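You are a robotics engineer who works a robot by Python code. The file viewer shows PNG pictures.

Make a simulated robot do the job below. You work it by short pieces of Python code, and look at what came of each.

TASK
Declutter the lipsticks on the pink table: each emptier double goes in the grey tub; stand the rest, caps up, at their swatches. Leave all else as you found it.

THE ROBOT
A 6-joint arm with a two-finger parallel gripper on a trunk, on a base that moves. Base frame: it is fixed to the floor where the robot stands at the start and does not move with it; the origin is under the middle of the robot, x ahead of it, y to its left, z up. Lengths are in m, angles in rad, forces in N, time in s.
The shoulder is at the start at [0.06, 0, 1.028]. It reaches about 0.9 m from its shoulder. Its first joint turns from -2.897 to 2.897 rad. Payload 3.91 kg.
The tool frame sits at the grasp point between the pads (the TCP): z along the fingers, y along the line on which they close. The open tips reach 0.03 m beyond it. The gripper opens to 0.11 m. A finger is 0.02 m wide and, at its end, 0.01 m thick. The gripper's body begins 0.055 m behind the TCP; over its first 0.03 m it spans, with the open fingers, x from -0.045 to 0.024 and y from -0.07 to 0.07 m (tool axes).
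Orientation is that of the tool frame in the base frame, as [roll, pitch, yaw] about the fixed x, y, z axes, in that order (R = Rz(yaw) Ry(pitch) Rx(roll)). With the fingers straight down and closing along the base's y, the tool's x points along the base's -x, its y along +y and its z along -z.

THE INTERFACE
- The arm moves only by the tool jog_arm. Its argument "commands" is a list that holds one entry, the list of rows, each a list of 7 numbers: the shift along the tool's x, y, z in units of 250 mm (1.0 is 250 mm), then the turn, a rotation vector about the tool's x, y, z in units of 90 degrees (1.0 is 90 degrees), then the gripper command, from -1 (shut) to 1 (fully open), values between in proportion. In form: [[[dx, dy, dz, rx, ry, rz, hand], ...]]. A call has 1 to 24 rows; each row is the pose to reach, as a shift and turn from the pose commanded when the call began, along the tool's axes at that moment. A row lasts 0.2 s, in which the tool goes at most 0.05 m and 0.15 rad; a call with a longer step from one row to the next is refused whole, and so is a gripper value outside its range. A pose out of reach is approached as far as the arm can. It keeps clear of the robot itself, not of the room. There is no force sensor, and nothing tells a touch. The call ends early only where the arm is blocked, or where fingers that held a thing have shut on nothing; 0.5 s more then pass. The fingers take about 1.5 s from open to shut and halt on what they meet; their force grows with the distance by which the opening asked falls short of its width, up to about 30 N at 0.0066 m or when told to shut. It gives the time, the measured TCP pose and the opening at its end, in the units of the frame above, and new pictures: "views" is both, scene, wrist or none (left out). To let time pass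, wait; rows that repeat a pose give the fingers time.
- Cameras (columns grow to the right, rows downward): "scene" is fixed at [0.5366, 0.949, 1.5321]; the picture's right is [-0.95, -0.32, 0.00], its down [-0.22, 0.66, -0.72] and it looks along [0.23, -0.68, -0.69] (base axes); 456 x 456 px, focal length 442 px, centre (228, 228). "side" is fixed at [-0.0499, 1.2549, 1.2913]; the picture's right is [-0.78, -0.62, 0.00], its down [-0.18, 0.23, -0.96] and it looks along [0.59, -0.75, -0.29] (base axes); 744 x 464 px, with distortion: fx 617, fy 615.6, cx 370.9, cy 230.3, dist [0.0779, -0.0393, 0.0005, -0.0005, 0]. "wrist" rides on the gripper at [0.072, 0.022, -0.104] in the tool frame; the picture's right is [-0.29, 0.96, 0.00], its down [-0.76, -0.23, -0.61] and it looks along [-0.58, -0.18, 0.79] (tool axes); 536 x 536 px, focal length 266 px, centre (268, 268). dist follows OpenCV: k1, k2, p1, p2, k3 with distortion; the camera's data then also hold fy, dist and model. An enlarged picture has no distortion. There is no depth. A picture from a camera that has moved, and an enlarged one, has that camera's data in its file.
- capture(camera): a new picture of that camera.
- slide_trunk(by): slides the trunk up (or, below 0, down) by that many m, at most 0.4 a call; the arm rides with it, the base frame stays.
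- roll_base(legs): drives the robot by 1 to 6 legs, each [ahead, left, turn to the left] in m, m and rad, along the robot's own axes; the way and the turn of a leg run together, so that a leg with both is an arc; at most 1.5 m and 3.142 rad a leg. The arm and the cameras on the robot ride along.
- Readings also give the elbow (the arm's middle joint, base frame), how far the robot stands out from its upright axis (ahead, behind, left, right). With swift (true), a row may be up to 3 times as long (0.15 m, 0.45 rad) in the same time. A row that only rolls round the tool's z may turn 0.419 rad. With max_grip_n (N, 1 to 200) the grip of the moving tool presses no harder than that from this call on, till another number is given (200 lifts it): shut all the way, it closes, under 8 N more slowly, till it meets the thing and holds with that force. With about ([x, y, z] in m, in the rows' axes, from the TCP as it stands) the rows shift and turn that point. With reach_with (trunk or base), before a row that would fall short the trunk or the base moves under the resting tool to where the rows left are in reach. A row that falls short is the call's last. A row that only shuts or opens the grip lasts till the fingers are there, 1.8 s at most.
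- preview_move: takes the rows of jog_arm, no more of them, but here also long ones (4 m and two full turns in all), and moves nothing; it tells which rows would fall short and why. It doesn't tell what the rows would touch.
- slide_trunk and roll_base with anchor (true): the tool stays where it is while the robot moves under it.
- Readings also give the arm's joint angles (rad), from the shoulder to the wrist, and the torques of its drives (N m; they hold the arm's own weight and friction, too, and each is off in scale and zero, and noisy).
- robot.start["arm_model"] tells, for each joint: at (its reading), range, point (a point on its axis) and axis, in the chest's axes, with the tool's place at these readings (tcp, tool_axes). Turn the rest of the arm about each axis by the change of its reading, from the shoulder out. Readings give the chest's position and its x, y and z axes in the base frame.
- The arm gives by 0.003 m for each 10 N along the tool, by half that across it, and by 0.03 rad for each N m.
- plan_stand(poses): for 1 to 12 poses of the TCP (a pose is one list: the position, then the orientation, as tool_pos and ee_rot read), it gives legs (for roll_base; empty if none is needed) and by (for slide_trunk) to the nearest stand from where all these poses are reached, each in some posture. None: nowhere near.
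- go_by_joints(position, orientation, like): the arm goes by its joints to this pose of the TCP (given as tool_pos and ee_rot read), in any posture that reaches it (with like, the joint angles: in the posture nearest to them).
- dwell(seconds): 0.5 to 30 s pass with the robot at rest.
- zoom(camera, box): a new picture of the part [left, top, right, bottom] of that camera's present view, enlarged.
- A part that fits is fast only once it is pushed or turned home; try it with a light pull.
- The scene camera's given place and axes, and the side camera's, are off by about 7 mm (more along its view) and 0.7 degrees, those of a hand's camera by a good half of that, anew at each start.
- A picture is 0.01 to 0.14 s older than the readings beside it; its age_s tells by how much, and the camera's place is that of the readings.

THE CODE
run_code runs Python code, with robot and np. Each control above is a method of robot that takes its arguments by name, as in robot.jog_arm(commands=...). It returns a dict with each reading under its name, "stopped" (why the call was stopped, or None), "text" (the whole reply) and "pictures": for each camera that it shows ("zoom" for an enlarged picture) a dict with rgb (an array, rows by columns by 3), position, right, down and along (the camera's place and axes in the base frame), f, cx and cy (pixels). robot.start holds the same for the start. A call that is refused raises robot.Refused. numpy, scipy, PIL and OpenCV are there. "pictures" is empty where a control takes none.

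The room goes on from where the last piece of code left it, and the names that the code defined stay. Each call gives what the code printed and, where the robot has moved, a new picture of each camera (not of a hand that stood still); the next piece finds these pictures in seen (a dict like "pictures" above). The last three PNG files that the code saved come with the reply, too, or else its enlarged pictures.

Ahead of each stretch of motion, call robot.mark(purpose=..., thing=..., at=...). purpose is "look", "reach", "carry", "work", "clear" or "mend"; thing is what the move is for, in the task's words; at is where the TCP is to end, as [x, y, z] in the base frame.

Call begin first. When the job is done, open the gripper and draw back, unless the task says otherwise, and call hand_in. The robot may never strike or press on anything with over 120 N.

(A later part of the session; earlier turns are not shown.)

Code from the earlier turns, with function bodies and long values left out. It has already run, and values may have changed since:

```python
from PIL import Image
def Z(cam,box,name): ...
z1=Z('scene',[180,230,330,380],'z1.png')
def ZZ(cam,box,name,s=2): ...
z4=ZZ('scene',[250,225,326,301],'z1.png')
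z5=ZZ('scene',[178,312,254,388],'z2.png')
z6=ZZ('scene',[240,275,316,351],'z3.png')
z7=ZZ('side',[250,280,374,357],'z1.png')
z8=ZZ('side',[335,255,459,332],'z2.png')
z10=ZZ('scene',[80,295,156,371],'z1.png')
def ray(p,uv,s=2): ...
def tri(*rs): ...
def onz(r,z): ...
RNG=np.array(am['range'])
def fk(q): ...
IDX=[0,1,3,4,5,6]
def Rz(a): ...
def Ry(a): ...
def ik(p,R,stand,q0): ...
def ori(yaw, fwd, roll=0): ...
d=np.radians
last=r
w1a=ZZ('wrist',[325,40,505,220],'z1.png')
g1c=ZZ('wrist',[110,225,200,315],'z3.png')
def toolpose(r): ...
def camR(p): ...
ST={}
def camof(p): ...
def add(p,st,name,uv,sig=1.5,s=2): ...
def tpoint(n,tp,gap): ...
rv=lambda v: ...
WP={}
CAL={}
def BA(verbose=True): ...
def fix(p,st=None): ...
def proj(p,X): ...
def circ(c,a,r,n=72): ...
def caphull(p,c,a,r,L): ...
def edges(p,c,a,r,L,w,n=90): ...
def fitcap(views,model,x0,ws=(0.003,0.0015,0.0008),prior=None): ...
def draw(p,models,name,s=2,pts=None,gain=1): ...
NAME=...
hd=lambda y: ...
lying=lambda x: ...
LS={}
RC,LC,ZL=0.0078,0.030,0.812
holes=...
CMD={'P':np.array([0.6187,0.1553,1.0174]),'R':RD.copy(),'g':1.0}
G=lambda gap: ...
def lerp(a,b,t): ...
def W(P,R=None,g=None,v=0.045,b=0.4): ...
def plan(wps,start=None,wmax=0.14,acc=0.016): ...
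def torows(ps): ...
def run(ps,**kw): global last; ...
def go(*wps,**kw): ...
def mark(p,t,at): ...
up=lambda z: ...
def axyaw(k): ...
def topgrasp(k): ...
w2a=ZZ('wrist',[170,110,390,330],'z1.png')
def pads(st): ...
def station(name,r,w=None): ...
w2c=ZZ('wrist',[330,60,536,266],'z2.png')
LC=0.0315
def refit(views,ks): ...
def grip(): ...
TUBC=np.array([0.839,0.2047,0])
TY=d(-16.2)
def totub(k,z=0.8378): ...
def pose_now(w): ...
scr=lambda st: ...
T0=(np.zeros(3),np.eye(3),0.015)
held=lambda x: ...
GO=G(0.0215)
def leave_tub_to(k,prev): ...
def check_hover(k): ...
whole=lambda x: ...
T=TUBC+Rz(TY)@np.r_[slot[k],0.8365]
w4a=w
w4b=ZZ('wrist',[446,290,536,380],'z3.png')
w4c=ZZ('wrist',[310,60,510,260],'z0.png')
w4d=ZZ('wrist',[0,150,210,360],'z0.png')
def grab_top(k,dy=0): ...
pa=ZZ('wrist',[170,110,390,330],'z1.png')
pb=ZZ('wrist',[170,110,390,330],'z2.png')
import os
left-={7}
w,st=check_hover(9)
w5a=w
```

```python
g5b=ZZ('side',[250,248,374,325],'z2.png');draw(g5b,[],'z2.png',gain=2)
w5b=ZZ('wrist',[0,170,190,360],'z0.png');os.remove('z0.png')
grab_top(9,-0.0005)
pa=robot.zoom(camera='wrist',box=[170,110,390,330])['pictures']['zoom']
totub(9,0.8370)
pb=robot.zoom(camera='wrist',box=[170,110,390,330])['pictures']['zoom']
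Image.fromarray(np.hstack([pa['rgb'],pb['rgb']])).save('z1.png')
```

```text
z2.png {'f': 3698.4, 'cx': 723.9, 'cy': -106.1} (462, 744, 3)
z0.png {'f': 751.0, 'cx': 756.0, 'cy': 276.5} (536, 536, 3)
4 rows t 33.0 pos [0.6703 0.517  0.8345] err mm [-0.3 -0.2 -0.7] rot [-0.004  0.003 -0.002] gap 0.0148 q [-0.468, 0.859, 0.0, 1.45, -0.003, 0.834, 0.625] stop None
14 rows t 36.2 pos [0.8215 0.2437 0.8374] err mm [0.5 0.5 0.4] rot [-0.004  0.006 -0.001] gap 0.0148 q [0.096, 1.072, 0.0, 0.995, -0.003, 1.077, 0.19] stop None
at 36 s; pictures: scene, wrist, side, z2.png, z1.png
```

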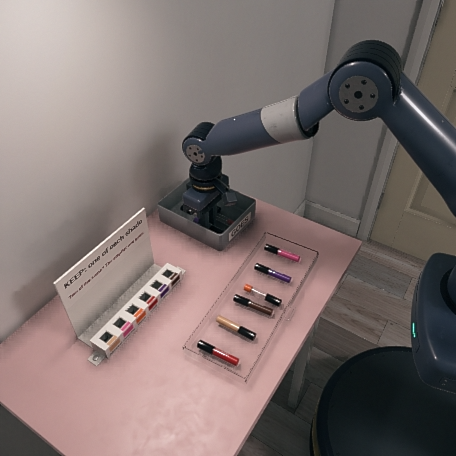

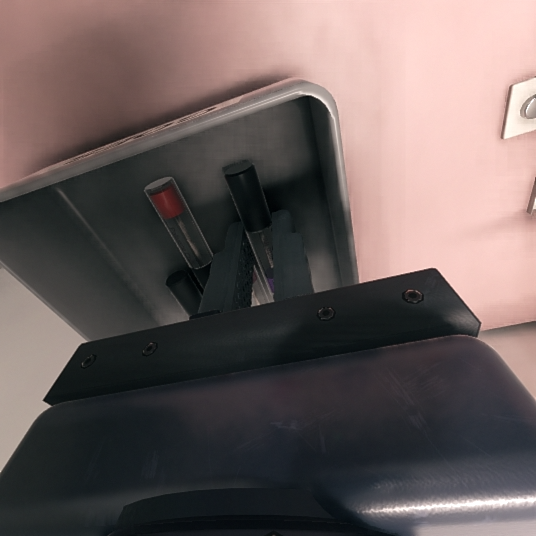

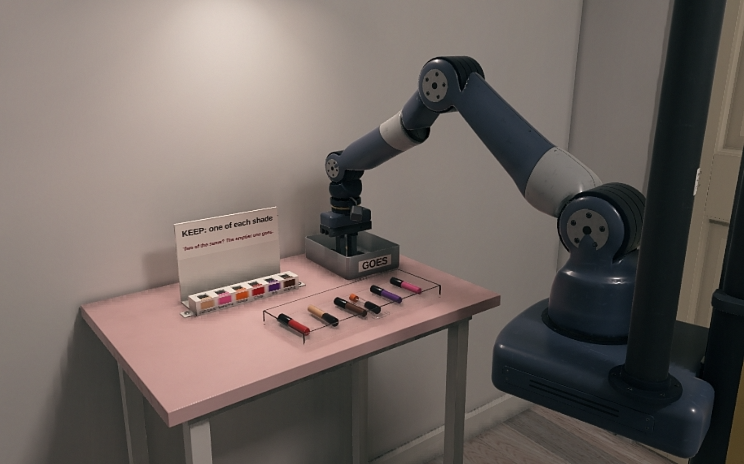

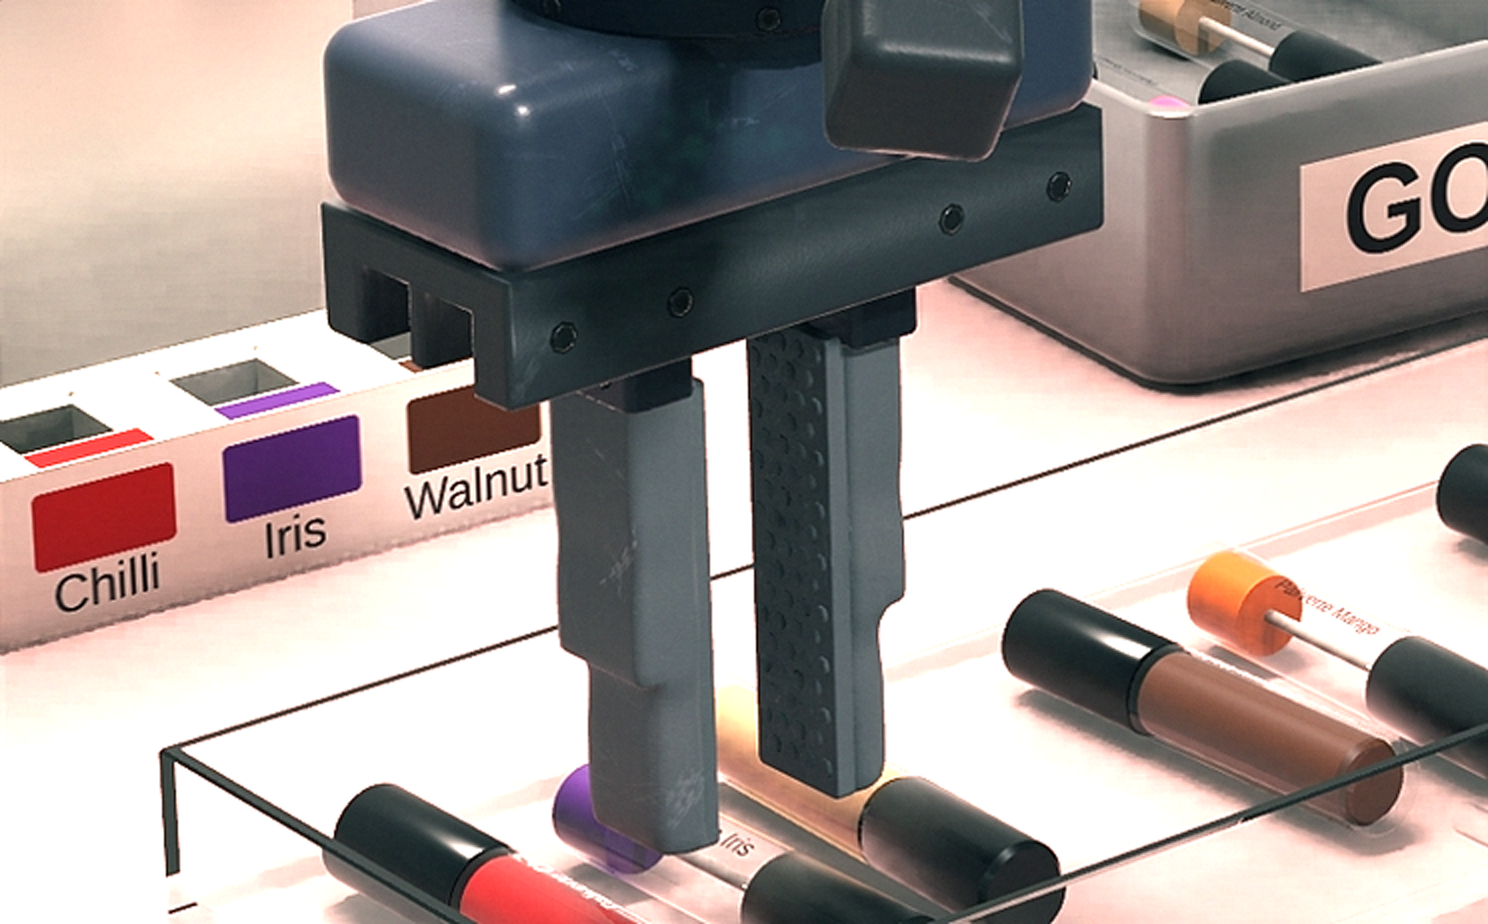

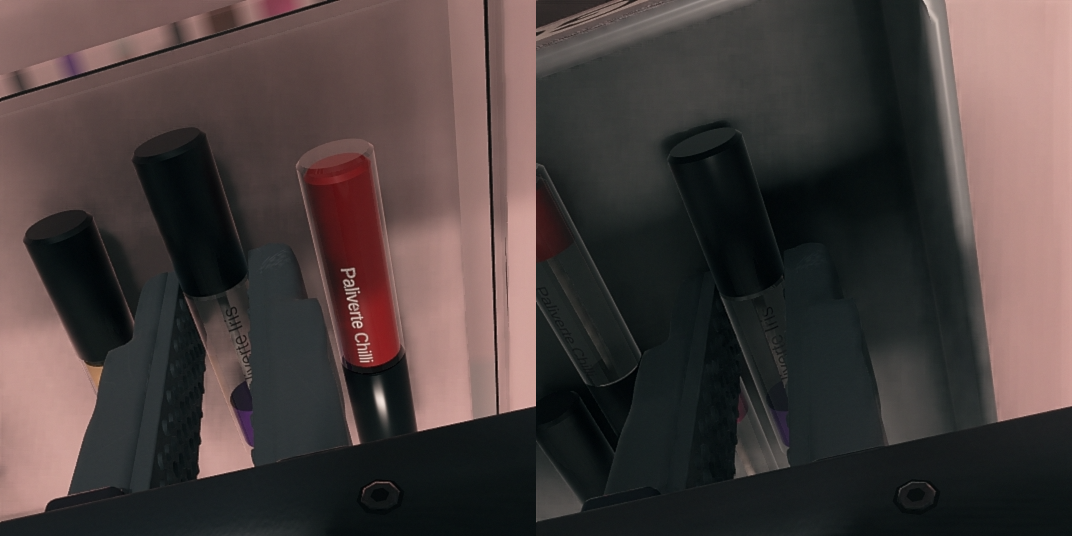

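```python
for n,b in [('T:s0',(1059,186)),('T:s1',(951,218)),('T:s2',(680,301)),('T:s3',(564,337)),('T:pad--',(759,760)),('T:pad-+',(838,800))]: add(g5b,'S5',n,b,1.5)
for n,a_,b in [('sFL',(516,436),(758,651)),('sBL',(483,414),(737,707)),('aFR',(450,503),(989,613)),('aBR',(418,483),(963,671))]:
    add(z10,'S0',n,a_);add(w4b,'S4',n,b,2)
add(w4a,'S4','wand7',(473,595),2);add(w4a,'S4','wand5',(97,759),3)
add(w4a,'S4','wand9',(963,468),2);add(w5a,'S5','wand9',(506,699),2);add(z5,'S0','wand9',(506,298),2.5);add(z7,'S0','wand9',(640,448),2)
BA()
holesX={k:np.mean([onz(ray(fix(p),uv),WP['rackFL'][2]) for uv in c],0) for k,(p,c) in holes.items()}
HN=list(holesX);A_=np.c_[np.ones(6),np.arange(6)];co=np.linalg.lstsq(A_,np.array([holesX[k] for k in HN]),rcond=None)[0]
HOLE={k:co[0]+i*co[1] for i,k in enumerate(HN)};RY=np.arctan2(co[1][0],-co[1][1]);print(HOLE,np.degrees(RY),np.linalg.norm(co[1]))
views=[fix(p) for p in(z1,z4,z5,z6,z7,z8)]+[fix(w1a,'S1'),fix(w2a,'S2'),fix(w2c,'S2'),fix(w4c,'S4'),fix(w4d,'S4'),fix(w5b,'S5')]
ZL=float(np.mean([WP[n][2] for n in('wand4','wand5','wand7','wand9')]));print(ZL)
left-={9};refit(views,sorted(left))
for k,p,s_,uv in [(1,w2a,'S2',(137,265)),(3,w2a,'S2',(622,79)),(6,w2c,'S2',(745,94)),(10,w5a,'S5',(643,247))]:
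    e=onz(ray(fix(p,s_),uv),ZL);LS[k][3]=np.arctan2(*(LS[k][:3]-e)[1::-1]);print(k,np.degrees(LS[k][3]),np.linalg.norm(LS[k][:3]-e)+LC/2)
```

```text
rms 0.455301460381637
scene [-0.0018 -0.008  -0.0027  0.0032 -0.0032 -0.0025] 
side [-0.0053  0.0085  0.0077 -0.0021  0.001  -0.0007] 
mount [ 0.0027  0.0039 -0.0068  0.0014  0.0026 -0.0016] [0.0004 0.0002 0.0005 0.0023 0.0013 0.0009] 
tp [ 0.0099  0.0007  0.0301  0.0233 -0.0642  0.0459  0.0252  0.0055  0.0164 -0.0487]
S0 [ 0.0002  0.      0.0001  0.     -0.     -0.    ]
S1 [-0.0002 -0.     -0.0003  0.     -0.0001  0.0005]
S2 [-0.0001 -0.0001  0.0001  0.0002  0.0001 -0.0007]
S4 [ 0.0002 -0.0005  0.0001 -0.0001 -0.0001  0.0004]
S5 [-0.0001  0.0006 -0.0001  0.0002  0.0002 -0.    ]
big ('wrist', 'S1', 'T:pad+-') [-0.1631 -3.6187]
aBR [0.8759 0.583  0.8293] [0.0007 0.0006 0.0007]
aFR [0.8694 0.5847 0.8293] [0.0007 0.0006 0.0007]
iBL [0.8457 0.4642 0.8294] [0.0006 0.0005 0.0007]
iBR [0.8405 0.4431 0.8293] [0.0005 0.0005 0.0007]
iFL [0.8392 0.4659 0.8294] [0.0006 0.0005 0.0007]
iFR [0.8339 0.4448 0.8293] [0.0005 0.0005 0.0007]
labBL [0.76   0.2744 0.8149] [0.0007 0.0009 0.0008]
labBR [0.7348 0.1876 0.815 ] [0.0005 0.0004 0.0007]
labTL [0.7601 0.2742 0.8393] [0.0007 0.0009 0.0008]
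labTR [0.735  0.1877 0.8395] [0.0005 0.0004 0.0007]
rackBL [0.9132 0.6075 0.8294] [0.0008 0.0007 0.0007]
rackBR [0.8584 0.39   0.8294] [0.0006 0.0006 0.0007]
rackFL [0.8763 0.6169 0.8294] [0.0007 0.0006 0.0007]
rackFLb [0.8767 0.6168 0.7995] [0.0008 0.0007 0.0009]
rackFR [0.8218 0.3993 0.8291] [0.0005 0.0005 0.0007]
rackFRb [0.8216 0.4001 0.7989] [0.0006 0.0005 0.0008]
sBL [0.8722 0.5692 0.8294] [0.0007 0.0006 0.0007]
sFL [0.8657 0.5709 0.8294] [0.0006 0.0006 0.0007]
trayBL [0.7497 0.5632 0.8274] [0.0011 0.0011 0.0013]
trayBR [0.687  0.2295 0.8271] [0.0006 0.0005 0.0009]
trayFL [0.6231 0.5872 0.8277] [0.0009 0.0011 0.0013]
trayFR [0.5597 0.2537 0.8279] [0.0004 0.0005 0.0008]
wBL [0.8369 0.4295 0.8295] [0.0005 0.0005 0.0007]
wBR [0.8317 0.4084 0.8294] [0.0005 0.0005 0.0007]
wFL [0.8303 0.4311 0.8294] [0.0005 0.0005 0.0007]
wFR [0.8251 0.4099 0.8293] [0.0005 0.0005 0.0007]
wand4 [0.6553 0.3599 0.8119] [0.0004 0.0004 0.0006]
wand5 [0.6733 0.3882 0.8115] [0.0004 0.0004 0.0006]
wand7 [0.6787 0.4514 0.8117] [0.0004 0.0004 0.0006]
wand9 [0.6961 0.5138 0.8117] [0.0005 0.0004 0.0007]
{'Almond': array([0.8896, 0.5908, 0.8294]), 'Sweet Pea': array([0.8808, 0.5558, 0.8294]), 'Mango': array([0.8719, 0.5209, 0.8294]), 'Chilli': array([0.863 , 0.486 , 0.8294]), 'Iris': array([0.8542, 0.4511, 0.8294]), 'Walnut': array([0.8453, 0.4162, 0.8294])} -14.250085521294517 0.03602397088546665
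0.8116869493269014
1 [0.6624 0.2633 0.8117] -9.61 [58, 51, 0, 0, 0, 47, 52, 18, 0, 0, 44, 19] 0.175 [-0.2  0.   0. ]
3 [0.6671 0.3261 0.8117] -9.96 [50, 45, 0, 0, 19, 42, 45, 38, 0, 0, 48, 49] 0.157 [-0.2  0.   0. ]
5 [0.6235 0.3992 0.8117] 167.25 [51, 47, 0, 50, 11, 31, 11, 0, 44, 0, 39, 42] 0.137 [-0.2 -0.1  0. ]
6 [0.6834 0.4203 0.8117] -7.63 [47, 0, 0, 22, 42, 30, 5, 0, 43, 0, 0, 45] 0.084 [-0.3 -0.1  0. ]
8 [0.6519 0.49   0.8117] 167.9 [44, 0, 37, 33, 23, 11, 0, 0, 0, 8, 0, 0] 0.103 [ 1.4 -0.5  0. ]
10 [0.7136 0.5423 0.8117] -9.65 [54, 0, 51, 0, 35, 0, 0, 0, 0, 31, 0, 0] 0.081 [-0.3 -0.1  0. ]
1 -9.751175329767914 0.0839910647712687
3 -10.547594134898004 0.08376576795819486
6 -8.271835462097876 0.08363533992224687
10 -9.949767691096621 0.08393323678665189
at 36 s; pictures: none, as the robot has not moved
```

```python
LS[8][:2]=[0.6503,0.4903]
LL=0.0837;TH=d(35)
CORN=np.array([-0.01,0,0.03])
def tiltgrasp(k,th=TH):
    a=hd(LS[k][3]);R=ori(LS[k][3],-th)
    corner=LS[k][:3]-a*0.002-up(0.0066)
    return corner-R@CORN,R
def inhand(k,th=TH):
    P,R=tiltgrasp(k,th);a=hd(LS[k][3])
    return R.T@(LS[k][:3]-a*(LL-LC/2)-P),R.T@a   # foot and axis in tool frame
def standpose(shade,foot,ax,zfoot):
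    R=ori(RY,np.pi/2-np.arctan2(-ax[2],-ax[0]));v=np.cross(R@ax,[0,0,1]);R=rv(v)@R
    return np.r_[HOLE[shade][:2],zfoot]-R@foot,R
def boxpts(x,y,z,s=0.005):
    g=np.stack(np.meshgrid(*[np.linspace(a,b,int(np.ceil((b-a)/s))+1) for a,b in(x,y,z)],indexing='ij'),-1);m=np.ones(g.shape[:3],bool);m[1:-1,1:-1,1:-1]=False;return g[m]
BODY=np.vstack([boxpts((-.024,.024),(-.07,.07),(-.102,-.055),.008),boxpts((-.046,-.02),(-.045,.045),(-.102,-.055),.008)])
CAMB=boxpts((-.016,.016),(-.016,.016),(-.034,.002),.008)@CAL['M'][1].T+CAL['M'][0]
WR=np.vstack([circ(up(z),np.array([0,0,1.]),0.045,24) for z in np.arange(-.25,-.1,.01)])
def hand(gap):
    h=gap/2;f=np.vstack([boxpts((-.01,.01),(h,h+.0105),(0.003,.03),.004),boxpts((-.0105,.0105),(h,h+.0165),(-.055,0.004),.004)])
    return {'fing':np.vstack([f,f*[1,-1,1]]),'body':BODY,'cam':CAMB,'wrist':WR}
def sdbox(X,c,yaw,h):
    q=np.abs((X-c)@Rz(yaw))-h;return np.linalg.norm(np.maximum(q,0),axis=1)+np.minimum(q.max(1),0)
def walls(n,c,yaw,hx,hy,z1,t):
    o=[];zc,hz=(z1+0.8)/2,(z1-0.8)/2
    for s in(1,-1):
        o+=[(n,np.r_[c[:2],zc]+Rz(yaw)@[s*(hx-t/2),0,0],yaw,np.array([t/2,hy,hz])),(n,np.r_[c[:2],zc]+Rz(yaw)@[0,s*(hy-t/2),0],yaw,np.array([hx,t/2,hz]))]
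    return o
trc=np.mean([WP['tray'+s] for s in('BL','BR','FL','FR')],0);rkc=np.mean([WP['rack'+s] for s in('BL','BR','FL','FR')],0)
sg=(np.array([0.9556,0.5959,0])-rkc)@hd(RY);print('sign back face behind rack centre',sg)
BOX=walls('tray',trc,d(-10.7),0.0647,0.170,0.828,0.0035)+walls('tub',TUBC,TY,0.097,0.075,0.856,0.004)+[('rack',np.r_[rkc[:2],0.815],RY,np.array([.019,.112,.015])),('sign',np.r_[rkc[:2],0.883]+hd(RY)*(sg-0.002),RY,np.array([.003,.113,.083]))]
def sdcyl(X,f,a):
    t=(X-f)@a;r=np.linalg.norm(X-f-np.outer(t,a),axis=1);q=np.c_[r-0.008,np.abs(t-LL/2)-LL/2];return np.linalg.norm(np.maximum(q,0),axis=1)+np.minimum(q.max(1),0)
STAND=(0.179,0.2996,0,1.028)
def simulate(ps,start,q,lying_ks,stood,held=None):
    best={};qs=[];pp=[start]+ps
    for a,b in zip(pp,pp[1:]):
        for t in(0.33,0.66,1):
            P,R,g=lerp(a,b,t);H=hand(max(0.016,(g+1)*0.055))
            if held is not None: H['lip']=np.vstack([circ(held[0]+held[1]*s,held[1],0.008,10) for s in np.linspace(0,LL,12)])
            for hn,X in H.items():
                X=P+X@R.T
                ds=[(n,sdbox(X,c,y,h).min()) for n,c,y,h in BOX]+[('L%d'%k,sdcyl(X,LS[k][:3]-hd(LS[k][3])*(LL-LC/2),hd(LS[k][3])).min()) for k in lying_ks]+[(s,sdcyl(X,np.r_[HOLE[s][:2],0.803],up(1.)).min()) for s in stood]+[('floor',X[:,2].min()-0.8037)]
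                for n,v in ds: best[hn,n]=min(best.get((hn,n),9),v)
        q,e=ik(b[0],b[1],STAND,q);qs.append(q);assert e<1e-3
    qs=np.array(qs);mg=np.minimum(qs-RNG[:,0],RNG[:,1]-qs)[:,IDX].min(0)
    print('  rows',len(ps),'margin',mg.round(2),'min|q5|',np.abs(qs[:,5]).min().round(2),'maxstep',np.abs(np.diff(qs,axis=0)).max().round(2),'end',q.round(2),{f'{a}/{b}':round(float(v)*1000,1) for (a,b),v in best.items() if v<0.015})
    return q
SH={6:'Walnut',3:'Iris',10:'Chilli',5:'Mango',1:'Sweet Pea',8:'Almond'}
ZF=0.8035
def reach_wps(k,P0,R0_,fromtub=False):
    P,R=tiltgrasp(k)
    if fromtub: w=[W(np.r_[P0[:2],0.92],v=0.035)]
    else: w=[W(P0+up(0.035)-hd(RY)*0.03,v=0.025)]
    if abs(LS[k][3])>2:
        w.append(W((w[0]['P']+P+up(0.08))/2+up(0.01),ori(d(-13),d(45),-np.pi/2)))
    return w+[W(P+up(0.075),R),W(P+up(0.022),v=0.025)]
def carry_wps(k,P0,held):
    T,R=standpose(SH[k],*held,0.8294+0.006)
    w=[W(P0+up(0.07),v=0.035)]
    if abs(LS[k][3])>2:
        w.append(W(np.r_[(P0[:2]+T[:2])/2,0.945],ori(d(-13),d(45),-np.pi/2)))
    return w+[W(T+up(0.035),R),W(T,v=0.02)]
cur=(CMD['P'],CMD['R'],GO);q=np.array(last['joint angles']);lk=set(left);stood=[]
for i,k in enumerate(SH):
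    print(k,SH[k])
    ps=plan(reach_wps(k,cur[0],cur[1],i==0)+[W(tiltgrasp(k)[0],v=0.012)],cur);q=simulate(ps,cur,q,lk,stood);cur=(ps[-1][0],ps[-1][1],-1);lk-={k}
    h=inhand(k);ps=plan(carry_wps(k,cur[0],h),cur);q=simulate(ps,cur,q,lk,stood,h);cur=(*ps[-1][:2],GO)
    ps=plan([W(standpose(SH[k],*h,ZF)[0],v=0.01)],cur);q=simulate(ps,cur,q,lk,stood);cur=ps[-1];stood.append(SH[k])
```

```text
sign back face behind rack centre 0.06268803417776438
6 Walnut
  rows 12 margin [2.68 0.94 0.94 2.68 0.33 2.71] min|q5| 1.09 maxstep 0.12 end [-0.18  1.12  0.    1.04  0.18  1.57  0.27] {'fing/tub': 11.7, 'fing/L5': 3.7, 'fing/L6': 2.8, 'fing/floor': 1.4}
  rows 17 margin [2.49 0.95 1.01 1.07 0.35 0.79] min|q5| 0.46 maxstep 0.38 end [-0.37  0.83  0.    1.57 -1.79  0.51  2.21] {'fing/L5': 6.7, 'fing/floor': 3.8, 'lip/rack': 5.4, 'lip/L5': 13.0, 'lip/floor': 2.4}
  rows 4 margin [2.49 1.16 1.08 0.96 1.48 0.66] min|q5| 0.51 maxstep 0.04 end [-0.37  0.9   0.    1.57 -1.91  0.53  2.34] {}
3 Iris
  rows 18 margin [2.47 1.   0.99 0.97 0.38 0.67] min|q5| 0.42 maxstep 0.46 end [-0.01  1.06  0.    1.17  0.11  1.52  0.15] {'fing/L3': 2.8, 'fing/Walnut': 2.8, 'fing/floor': 1.4}
  rows 17 margin [2.43 1.01 1.13 1.2  0.39 0.89] min|q5| 0.49 maxstep 0.34 end [-0.43  0.87  0.    1.49 -1.66  0.54  2.11] {'fing/Walnut': 9.8, 'fing/floor': 3.8, 'lip/rack': 5.4, 'lip/Walnut': 12.3, 'lip/floor': 2.4}
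  rows 4 margin [2.43 1.12 1.16 1.1  1.45 0.77] min|q5| 0.55 maxstep 0.04 end [-0.43  0.93  0.    1.49 -1.76  0.55  2.23] {'fing/Walnut': 6.8}
10 Chilli
  rows 18 margin [2.39 0.78 0.66 1.11 0.21 0.78] min|q5| 0.51 maxstep 0.37 end [-0.35  1.28  0.    0.69  0.3   1.71  0.49] {'fing/tray': -0.2, 'fing/L10': 2.8, 'fing/Walnut': 6.8, 'fing/Iris': 2.8, 'fing/floor': 1.4}
  rows 17 margin [2.37 0.79 0.66 1.32 0.22 0.99] min|q5| 0.58 maxstep 0.3 end [-0.49  0.91  0.    1.4  -1.54  0.58  2.01] {'fing/tray': 0.5, 'fing/Iris': 9.8, 'fing/floor': 3.8, 'lip/tray': 12.5, 'lip/rack': 5.4, 'lip/floor': 2.4}
  rows 4 margin [2.37 1.09 1.25 1.23 1.42 0.88] min|q5| 0.58 maxstep 0.03 end [-0.49  0.97  0.    1.4  -1.63  0.59  2.12] {'fing/Iris': 6.8}
5 Mango
  rows 29 margin [2.33 1.1  0.54 0.91 1.4  0.88] min|q5| 0.37 maxstep 0.25 end [-0.45  0.68  0.    2.11 -1.95  0.4  -0.58] {'fing/tray': 13.5, 'fing/L5': 2.8, 'fing/Iris': 6.8, 'fing/Chilli': 2.8, 'fing/floor': 1.4}
  rows 28 margin [2.32 1.1  0.54 0.97 1.37 1.08] min|q5| 0.37 maxstep 0.32 end [-0.54  0.96  0.    1.3  -1.43  0.63  1.92] {'fing/Chilli': 9.8, 'fing/floor': 4.0, 'lip/rack': 5.4, 'lip/Chilli': 3.7, 'lip/floor': 2.6}
  rows 4 margin [2.32 1.04 1.26 1.35 1.38 0.98] min|q5| 0.62 maxstep 0.03 end [-0.54  1.02  0.    1.29 -1.51  0.62  2.02] {'fing/Chilli': 6.8}
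1 Sweet Pea
  rows 18 margin [2.3  1.   1.14 1.36 0.37 0.98] min|q5| 0.55 maxstep 0.33 end [0.1  1.06 0.   1.17 0.04 1.52 0.05] {'fing/tray': -1.7, 'fing/L1': 2.8, 'fing/Chilli': 6.8, 'fing/Mango': 2.8, 'fing/floor': 1.4, 'body/tub': 5.8}
  rows 17 margin [2.28 1.01 1.14 1.53 0.39 1.17] min|q5| 0.64 maxstep 0.25 end [-0.59  1.01  0.    1.18 -1.33  0.68  1.83] {'fing/tray': 1.1, 'fing/Mango': 9.8, 'fing/floor': 3.8, 'body/tub': 7.8, 'lip/tray': 11.0, 'lip/rack': 5.4, 'lip/Mango': 2.2, 'lip/floor': 2.4}
  rows 4 margin [2.28 0.99 1.14 1.46 1.33 1.08] min|q5| 0.66 maxstep 0.03 end [-0.59  1.07  0.    1.18 -1.4   0.66  1.92] {'fing/Mango': 6.8}
8 Almond
  rows 30 margin [2.22 1.01 0.76 1.43 1.32 1.08] min|q5| 0.45 maxstep 0.15 end [-0.64  0.76  0.    1.89 -1.44  0.45 -0.97] {'fing/L8': 2.8, 'fing/Mango': 6.8, 'fing/Sweet Pea': 2.8, 'fing/floor': 1.4}
  rows 28 margin [2.22 0.99 0.76 1.47 1.26 1.26] min|q5| 0.45 maxstep 0.17 end [-0.63  1.07  0.    1.05 -1.24  0.73  1.75] {'fing/Sweet Pea': 9.8, 'fing/floor': 4.0, 'lip/tray': 12.8, 'lip/rack': 5.4, 'lip/Sweet Pea': 4.4, 'lip/floor': 2.6}
  rows 4 margin [2.23 0.93 1.01 1.56 1.28 1.18] min|q5| 0.71 maxstep 0.02 end [-0.63  1.13  0.    1.05 -1.3   0.71  1.82] {'fing/Sweet Pea': 6.8}
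at 36 s; pictures: none, as the robot has not moved
```

```python
def onx(r,x): o,dd=r;return o+dd*(x-o[0])/dd[0]
for uv in [(672,200),(600,222),(560,262),(470,402),(412,524),(345,571),(268,603),(170,752),(100,884),(0,1015)]:
    print(uv,onx(ray(fix(g1c,T0),uv),0.0095)+[0,0.05515,0])
for uv in [(2*283,2*298),(2*318,2*299),(2*350,2*446),(2*292,2*248)]:
    print(uv,onx(ray(fix(pb,T0),uv),0.0095)-[0,0.0074,0])
for k,(a_,b_) in {1:('trayBR','trayFR'),10:('trayBL','trayFL')}.items():
    u=WP[a_]-WP[b_];u/=np.linalg.norm(u);print(k,'to outer face',np.cross(u,LS[k][:3]+hd(LS[k][3])*0.012-WP[a_])[2],np.degrees(np.arctan2(u[1],u[0])))
for p,s_,uvs,k in [(w5a,'S5',[(946,835),(975,830),(897,5),(928,5)],10),(w2a,'S2',[(0,520),(0,545),(152,828),(147,843)],1)]:
    for uv in uvs: print(k,uv,Rz(-LS[k][3])@(onz(ray(fix(p,s_),uv),0.8276)-LS[k][:3]))
```

```text
(672, 200) [ 0.0095 -0.0048  0.0309]
(600, 222) [ 0.0095 -0.0089  0.0306]
(560, 262) [ 0.0095 -0.01    0.0273]
(470, 402) [ 0.0095 -0.0103  0.0149]
(412, 524) [ 0.0095 -0.0093  0.0048]
(345, 571) [ 0.0095 -0.0116  0.0022]
(268, 603) [ 0.0095 -0.0152  0.0011]
(170, 752) [ 0.0095 -0.0153 -0.0089]
(100, 884) [ 0.0095 -0.0144 -0.0173]
(0, 1015) [ 0.0095 -0.0153 -0.0243]
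(566, 596) [0.0095 0.0079 0.0047]
(636, 598) [0.0095 0.0147 0.0008]
(700, 892) [ 0.0095  0.0152 -0.0417]
(584, 496) [0.0095 0.0112 0.0258]
1 to outer face 0.02879894286244681 -10.74356550724615
10 to outer face -0.027159075334945656 -10.737552189174131
10 (946, 835) [0.016  0.0246 0.0159]
10 (975, 830) [0.0162 0.0285 0.0159]
10 (897, 5) [-0.0878  0.0262  0.0159]
10 (928, 5) [-0.087   0.0289  0.0159]
1 (0, 520) [-0.046  -0.0252  0.0159]
1 (0, 545) [-0.0427 -0.0268  0.0159]
1 (152, 828) [ 0.0076 -0.0264  0.0159]
1 (147, 843) [ 0.0103 -0.0284  0.0159]
at 36 s; pictures: none, as the robot has not moved
```

```python
def hand(gap):
    h=gap/2;f=np.vstack([boxpts((-.01,.01),(h,h+.0105),(0.001,.03),.004),boxpts((-.0102,.0102),(h,h+.0155),(-.055,0.002),.004)])
    return {'fing':np.vstack([f,f*[1,-1,1]]),'body':BODY,'cam':CAMB,'wrist':WR}
SH={6:'Walnut',3:'Iris',10:'Chilli',1:'Sweet Pea',5:'Mango',8:'Almond'}
THK={6:35,3:35,10:31,1:31,5:35,8:35};OPEN={6:0.0215,3:0.0215,10:0.020,1:0.0205,5:0.0215,8:0.0215}
def tiltgrasp(k):
    a=hd(LS[k][3]);R=ori(LS[k][3],-d(THK[k]))
    corner=LS[k][:3]-a*0.001-up(0.0066)
    return corner-R@CORN,(R@Rz(np.pi) if k==5 else R)
def inhand(k):
    P,R=tiltgrasp(k);a=hd(LS[k][3])
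    return R.T@(LS[k][:3]-a*(LL-LC/2)-P),R.T@a
def standpose(shade,foot,ax,zfoot):
    R=ori(RY,np.pi/2-np.arctan2(-ax[2],abs(ax[0])),np.pi if ax[0]>0 else 0);v=np.cross(R@ax,[0,0,1]);R=rv(v)@R
    return np.r_[HOLE[shade][:2],zfoot]-R@foot,R
def slerp(A,B,t): return lerp((0,A,0),(0,B,0),t)[1]
def reach_wps(k,P0,R0_,fromtub=False):
    P,R=tiltgrasp(k)
    w=[W(np.r_[P0[:2],0.92],v=0.035)] if fromtub else [W(P0+up(0.035)-hd(RY)*0.035,v=0.03)]
    return w+[W(P+up(0.075),R),W(P+up(0.022),v=0.025)]
def carry_wps(k,P0,R0_,held):
    T,R=standpose(SH[k],*held,0.8294+0.007);V=T+up(0.035)-hd(RY)*0.05
    if abs(LS[k][3])>2:
        Rm=ori(d(-13),d(45),-np.pi/2)
        return [W(P0+up(0.04),v=0.035),W(P0+up(0.085),slerp(R0_,Rm,0.3)),W(np.r_[(P0[:2]+V[:2])/2,0.945],Rm),W(V,slerp(Rm,R,0.9)),W(T+up(0.02),R,v=0.03),W(T,v=0.02)]
    return [W(P0+up(0.04),v=0.035),W(P0+up(0.08),slerp(R0_,R,0.1)),W(V,slerp(R0_,R,0.92)),W(T+up(0.02),R,v=0.03),W(T,v=0.02)]
cur=(CMD['P'],CMD['R'],GO);q=np.array(last['joint angles']);lk=set(left);stood=[];ks=list(SH)
for i,k in enumerate(ks):
    print(k,SH[k])
    ps=plan(reach_wps(k,cur[0],cur[1],i==0)+[W(tiltgrasp(k)[0],v=0.012)],cur);q=simulate(ps,cur,q,lk,stood);cur=(ps[-1][0],ps[-1][1],-1);lk-={k}
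    h=inhand(k);ps=plan(carry_wps(k,cur[0],cur[1],h),cur);q=simulate(ps,cur,q,lk,stood,h);cur=(*ps[-1][:2],G(OPEN[ks[min(i+1,5)]]))
    ps=plan([W(standpose(SH[k],*h,ZF)[0],v=0.01)],cur);q=simulate(ps,cur,q,lk,stood);cur=ps[-1];stood.append(SH[k])
```

```text
6 Walnut
  rows 12 margin [2.68 0.94 0.94 2.68 0.32 2.71] min|q5| 1.09 maxstep 0.12 end [-0.18  1.12  0.    1.03  0.18  1.57  0.27] {'fing/tub': 12.7, 'fing/L5': 3.8, 'fing/L6': 2.8, 'fing/floor': 1.4}
  rows 16 margin [2.45 0.95 1.   1.08 0.39 0.8 ] min|q5| 0.48 maxstep 0.36 end [-0.37  0.82  0.    1.57 -1.78  0.51  2.2 ] {'fing/L5': 6.8, 'fing/floor': 3.9, 'lip/rack': 6.4, 'lip/L5': 13.0, 'lip/floor': 2.5}
  rows 4 margin [2.49 1.16 1.08 0.96 1.48 0.66] min|q5| 0.51 maxstep 0.04 end [-0.37  0.9   0.    1.57 -1.9   0.53  2.34] {}
3 Iris
  rows 18 margin [2.46 1.   0.98 0.97 0.37 0.67] min|q5| 0.42 maxstep 0.46 end [-0.01  1.06  0.    1.16  0.11  1.52  0.15] {'fing/L3': 2.8, 'fing/Walnut': 2.8, 'fing/floor': 1.4}
  rows 16 margin [2.39 1.01 1.08 1.21 0.44 0.9 ] min|q5| 0.52 maxstep 0.34 end [-0.43  0.86  0.    1.49 -1.65  0.54  2.1 ] {'fing/Walnut': 10.2, 'fing/floor': 3.9, 'lip/rack': 6.4, 'lip/floor': 2.5}
  rows 4 margin [2.43 1.13 1.16 1.1  1.45 0.77] min|q5| 0.55 maxstep 0.04 end [-0.43  0.93  0.    1.49 -1.76  0.55  2.23] {'fing/Walnut': 7.5}
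10 Chilli
  rows 17 margin [2.38 0.83 0.73 1.11 0.3  0.78] min|q5| 0.52 maxstep 0.38 end [-0.37  1.23  0.    0.77  0.27  1.62  0.49] {'fing/tray': 1.0, 'fing/L10': 2.0, 'fing/Walnut': 7.5, 'fing/Iris': 2.0, 'fing/floor': 1.4}
  rows 16 margin [2.32 0.84 0.74 1.17 0.35 0.84] min|q5| 0.6 maxstep 0.31 end [-0.5   0.92  0.    1.42 -1.69  0.63  2.17] {'fing/tray': 3.6, 'fing/Iris': 9.9, 'fing/floor': 3.9, 'lip/tray': 12.5, 'lip/rack': 6.4, 'lip/floor': 2.5}
  rows 4 margin [2.36 1.07 1.23 1.09 1.37 0.73] min|q5| 0.63 maxstep 0.03 end [-0.5   0.99  0.    1.42 -1.77  0.64  2.27] {'fing/Iris': 7.3}
1 Sweet Pea
  rows 18 margin [2.33 1.04 1.07 1.1  0.45 0.73] min|q5| 0.47 maxstep 0.39 end [0.1  1.02 0.   1.23 0.03 1.43 0.05] {'fing/tray': 1.0, 'fing/L1': 2.3, 'fing/Iris': 7.3, 'fing/Chilli': 2.3, 'fing/floor': 1.4, 'body/tub': 11.3}
  rows 16 margin [2.23 1.04 1.17 1.39 0.52 1.03] min|q5| 0.63 maxstep 0.27 end [-0.6   1.02  0.    1.21 -1.47  0.7   1.97] {'fing/tray': 4.1, 'fing/floor': 3.9, 'body/tub': 12.3, 'lip/tray': 11.0, 'lip/rack': 6.4, 'lip/floor': 2.5}
  rows 4 margin [2.26 0.97 1.16 1.32 1.31 0.94] min|q5| 0.7 maxstep 0.03 end [-0.6   1.08  0.    1.2  -1.54  0.7   2.06] {}
5 Mango
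  rows 13 margin [2.22 0.99 0.54 0.91 1.29 0.44] min|q5| 0.37 maxstep 0.24 end [-0.45  0.68  0.    2.11 -1.95  0.4   2.56] {'fing/tray': 13.1, 'fing/L5': 2.8, 'fing/Sweet Pea': 2.8, 'fing/floor': 1.4}
  rows 27 margin [2.25 1.11 0.54 0.97 1.32 0.5 ] min|q5| 0.37 maxstep 0.28 end [-0.54  0.95  0.    1.3  -1.43  0.63 -1.23] {'fing/tray': 14.6, 'fing/Chilli': 10.2, 'fing/Sweet Pea': 10.2, 'fing/floor': 4.0, 'lip/rack': 6.4, 'lip/floor': 2.6}
  rows 4 margin [2.32 1.04 1.26 1.35 1.38 1.8 ] min|q5| 0.62 maxstep 0.03 end [-0.54  1.02  0.    1.29 -1.51  0.62 -1.12] {'fing/Chilli': 6.8, 'fing/Sweet Pea': 6.8}
8 Almond
  rows 11 margin [2.22 1.06 0.76 1.36 1.36 1.67] min|q5| 0.45 maxstep 0.13 end [-0.64  0.76  0.    1.89 -1.44  0.45 -0.96] {'fing/L8': 2.8, 'fing/Chilli': 6.8, 'fing/Sweet Pea': 6.8, 'fing/Mango': 2.8, 'fing/floor': 1.4}
  rows 27 margin [2.17 0.99 0.75 1.47 1.25 1.26] min|q5| 0.46 maxstep 0.15 end [-0.63  1.07  0.    1.05 -1.24  0.73  1.74] {'fing/Sweet Pea': 10.2, 'fing/floor': 4.0, 'lip/tray': 12.8, 'lip/rack': 6.4, 'lip/floor': 2.6}
  rows 4 margin [2.23 0.93 1.01 1.56 1.28 1.18] min|q5| 0.71 maxstep 0.02 end [-0.63  1.13  0.    1.05 -1.3   0.71  1.82] {'fing/Sweet Pea': 6.8}
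at 36 s; pictures: none, as the robot has not moved
```

```python
stood=[]
def reach(k,fromtub=False):
    cur=(CMD['P'],CMD['R'],CMD['g']);ps=plan(reach_wps(k,cur[0],cur[1],fromtub))
    simulate(ps,cur,np.array(last['joint angles']),left,stood)
    t=robot.preview_move(commands=[torows(ps)])['text'];assert 'every row is in reach' in t,t
    mark('reach',NAME[k]+' lipstick',tiltgrasp(k)[0]);run(ps)
def check_hover(k):
    w=ZZ('wrist',[130,60,400,330],'z1.png');st=pose_now(w);wf=fix(w,st)
    x,n,m=fitcap([wf],lambda x:(np.r_[x,ZL],hd(LS[k][3]),RC,LC),LS[k][:2],ws=(0.0015,0.0008),prior=[.002,.002]);print('seen - model mm',(x-LS[k][:2])*1000,n,m,'in tool',st[1].T@(np.r_[x,ZL]-st[0]))
    draw(wf,[lying(LS[j]) for j in left]+[whole(LS[j]) for j in left],'z1.png',pts=pads(st))
    return w,st
def zoomat(cam,X,name):
    p=robot.start['pictures'][cam];u,v=proj(fix(p),X)[0];hw,hh=(38,38) if cam=='scene' else (62,38.5)
    return ZZ(cam,[int(u-hw),int(v-hh),int(u-hw)+int(2*hw),int(v-hh)+int(2*hh)],name)
mark('clear','emptier Iris lipstick',CMD['P']);run([(CMD['P'],CMD['R'],GO)])
reach(6,True);w,st=check_hover(6)
b=zoomat('side',st[0],'z2.png');draw(fix(b),[lying(LS[6])],'z2.png',pts=pads(st)+scr(st),gain=1.6)
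```

```text
1 rows t 36.7 pos [0.8214 0.2437 0.8375] err mm [0.4 0.5 0.5] rot [-0.002 -0.001 -0.004] gap 0.0212 q [0.096, 1.07, 0.0, 1.0, -0.002, 1.072, 0.188] stop None
  rows 11 margin [2.68 0.98 0.94 2.68 0.33 2.72] min|q5| 1.08 maxstep 0.12 end [-0.18  1.08  0.    1.04  0.18  1.61  0.27] {'fing/tub': 12.7, 'fing/L5': 11.9, 'fing/L6': 10.8, 'fing/floor': 5.8}
11 rows t 39.3 pos [0.6922 0.42   0.8573] err mm [ 0.9  0.8 -0.1] rot [-0.004  0.002 -0.002] gap 0.0212 q [-0.178, 1.077, 0.0, 1.042, 0.183, 1.607, 0.279] stop None
z1.png {'f': 528.5, 'cx': 274.0, 'cy': 412.9} (536, 536, 3)
read-cmd [ 0.9  0.8 -0.1] cam-cmd [0.1 0.2 0. ] fk-cmd [-0.6 -0.5  1.2] rot [-0.0028 -0.0012 -0.0034]
seen - model mm [-0.018   0.1925] [16] 0.04875946548195943 in tool [-0.0197  0.0001  0.0425]
z2.png {'f': 3698.4, 'cx': 568.6, 'cy': -64.2} (462, 744, 3)
at 39 s; pictures: scene, wrist, side, z1.png, z2.png
```

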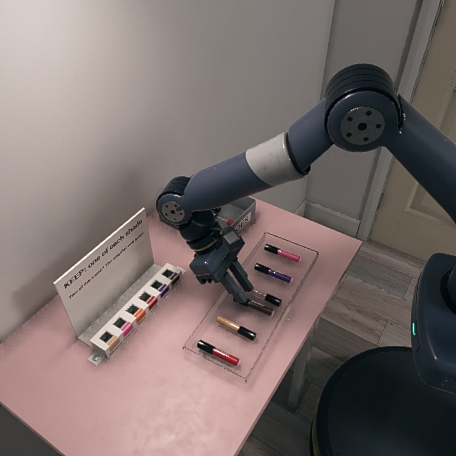

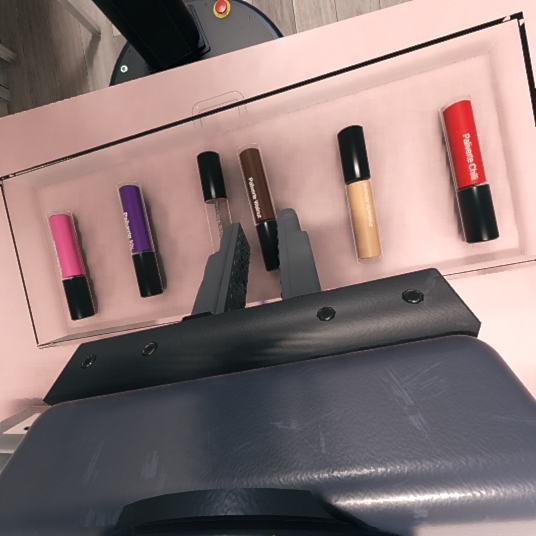

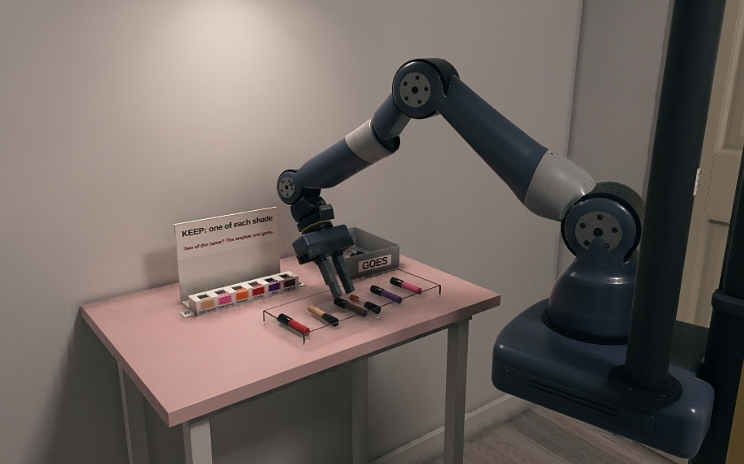

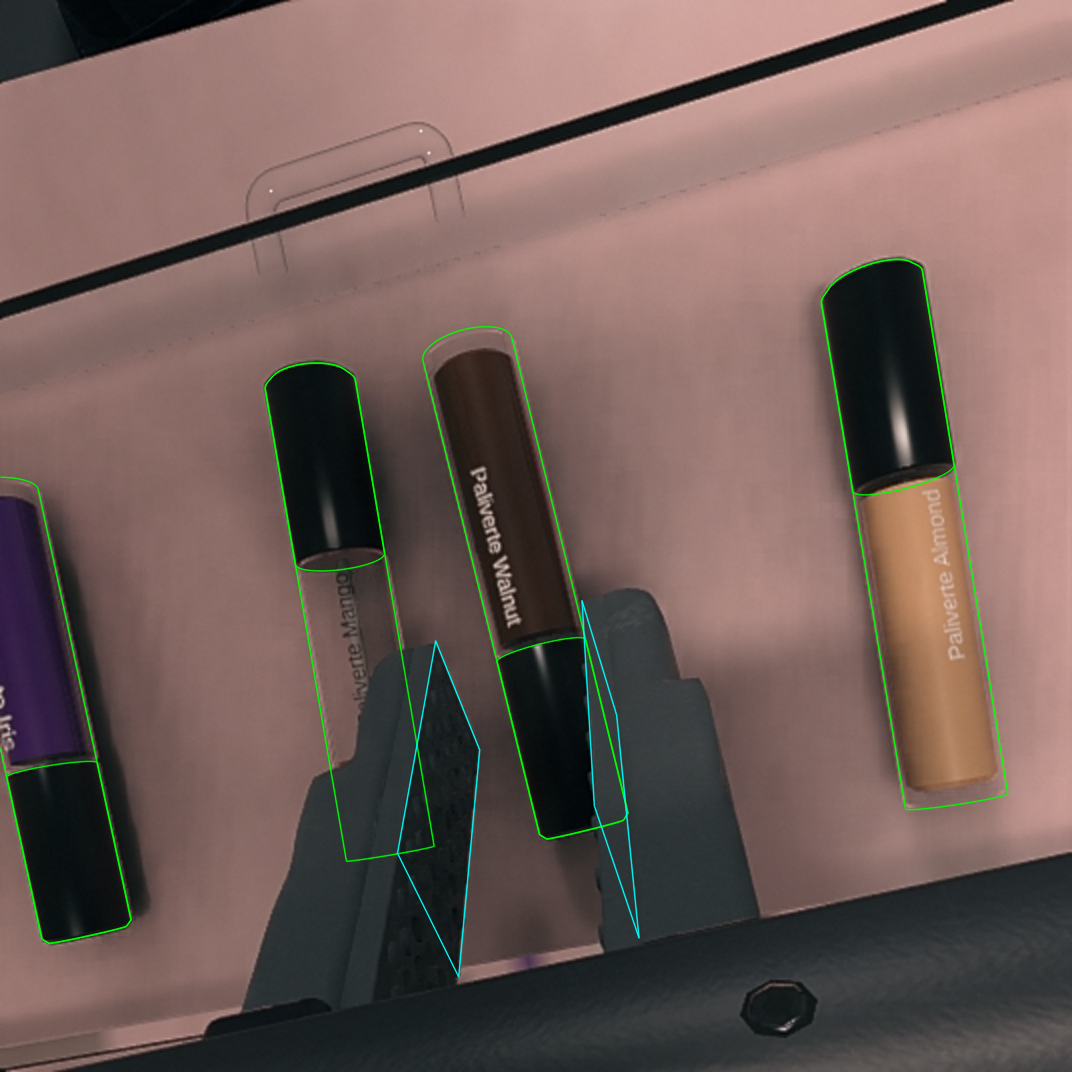

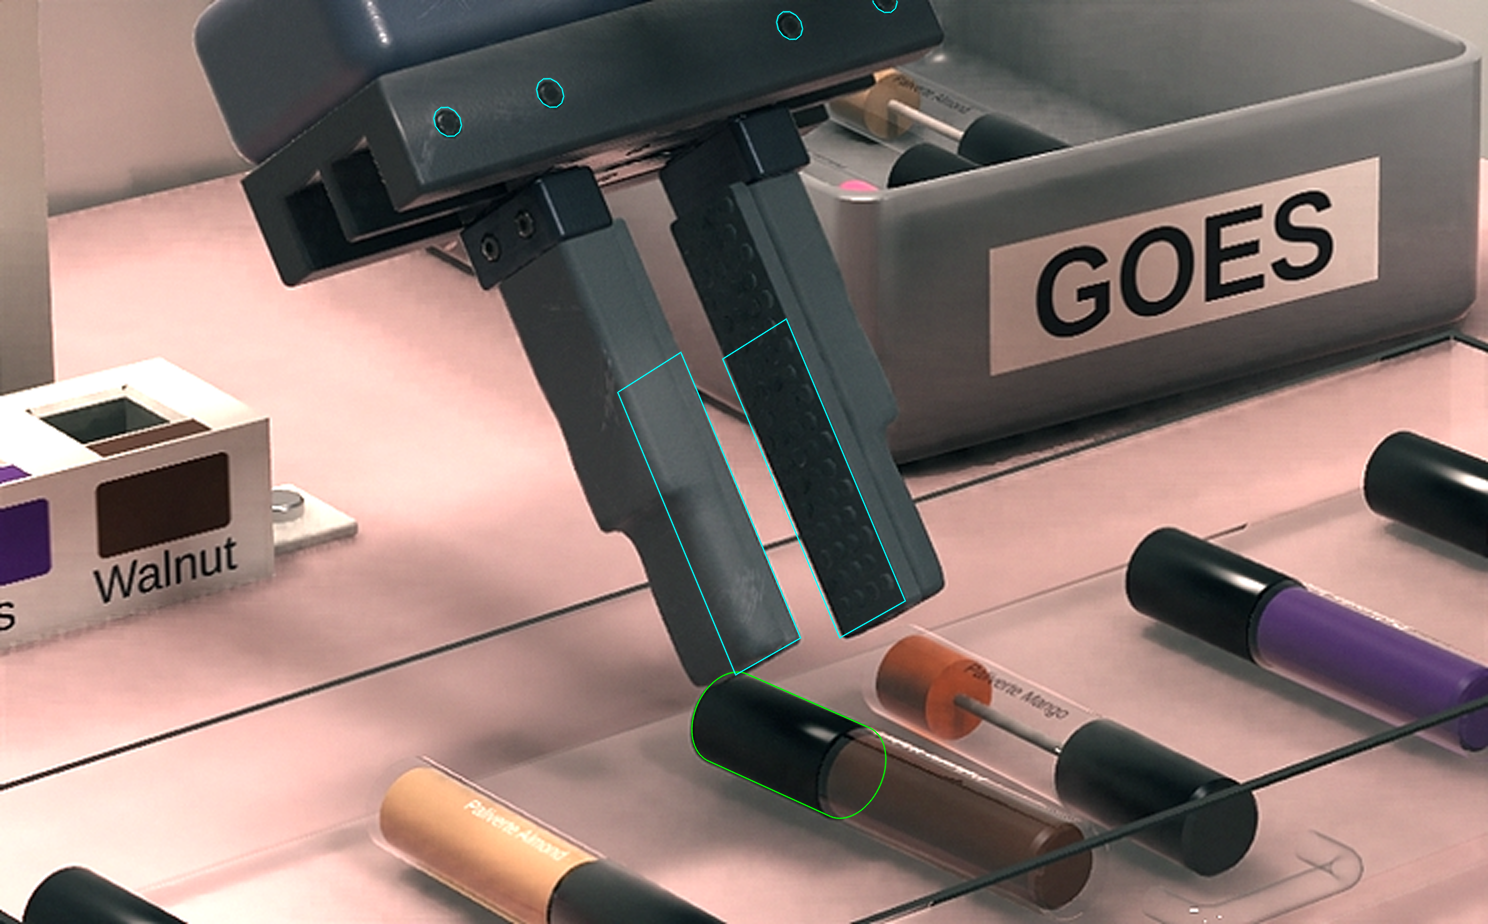

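```python
def grab(k,dy=0):
    P,R=tiltgrasp(k);P=P+R[:,1]*dy
    ps=plan([W(P,R,v=0.012)]);ps.append((P,R,-1));r=run(ps)
    assert 0.0135<r['finger_gap']<0.017
    left.discard(k)
def lipm(foot,a): return [(foot+a*(LL-LC/2),a,RC,LC),(foot+a*LL/2,a,RC,LL)]
grab(6);h=inhand(6)
pa=ZZ('wrist',[130,60,400,330],'z1.png');st=pose_now(pa);draw(fix(pa,T0),lipm(*h),'z1.png',gain=1.3)
b=zoomat('side',st[0],'z2.png');draw(fix(b),lipm(st[0]+st[1]@h[0],st[1]@h[1]),'z2.png',pts=pads(st)+scr(st),gain=1.6)
```

```text
4 rows t 41.4 pos [0.6935 0.4196 0.8359] err mm [2.2 0.4 0.5] rot [-0.004  0.003 -0.003] gap 0.0149 q [-0.178, 1.121, 0.0, 1.031, 0.182, 1.576, 0.274] stop None
z1.png {'f': 528.5, 'cx': 274.0, 'cy': 412.9} (536, 536, 3)
read-cmd [2.2 0.4 0.5] cam-cmd [ 1.  -0.2  0.7] fk-cmd [ 0.8 -0.4  0.9] rot [-0.0066  0.0022 -0.0044]
z2.png {'f': 3698.4, 'cx': 568.6, 'cy': -124.0} (462, 744, 3)
at 41 s; pictures: scene, wrist, side, z1.png, z2.png
```

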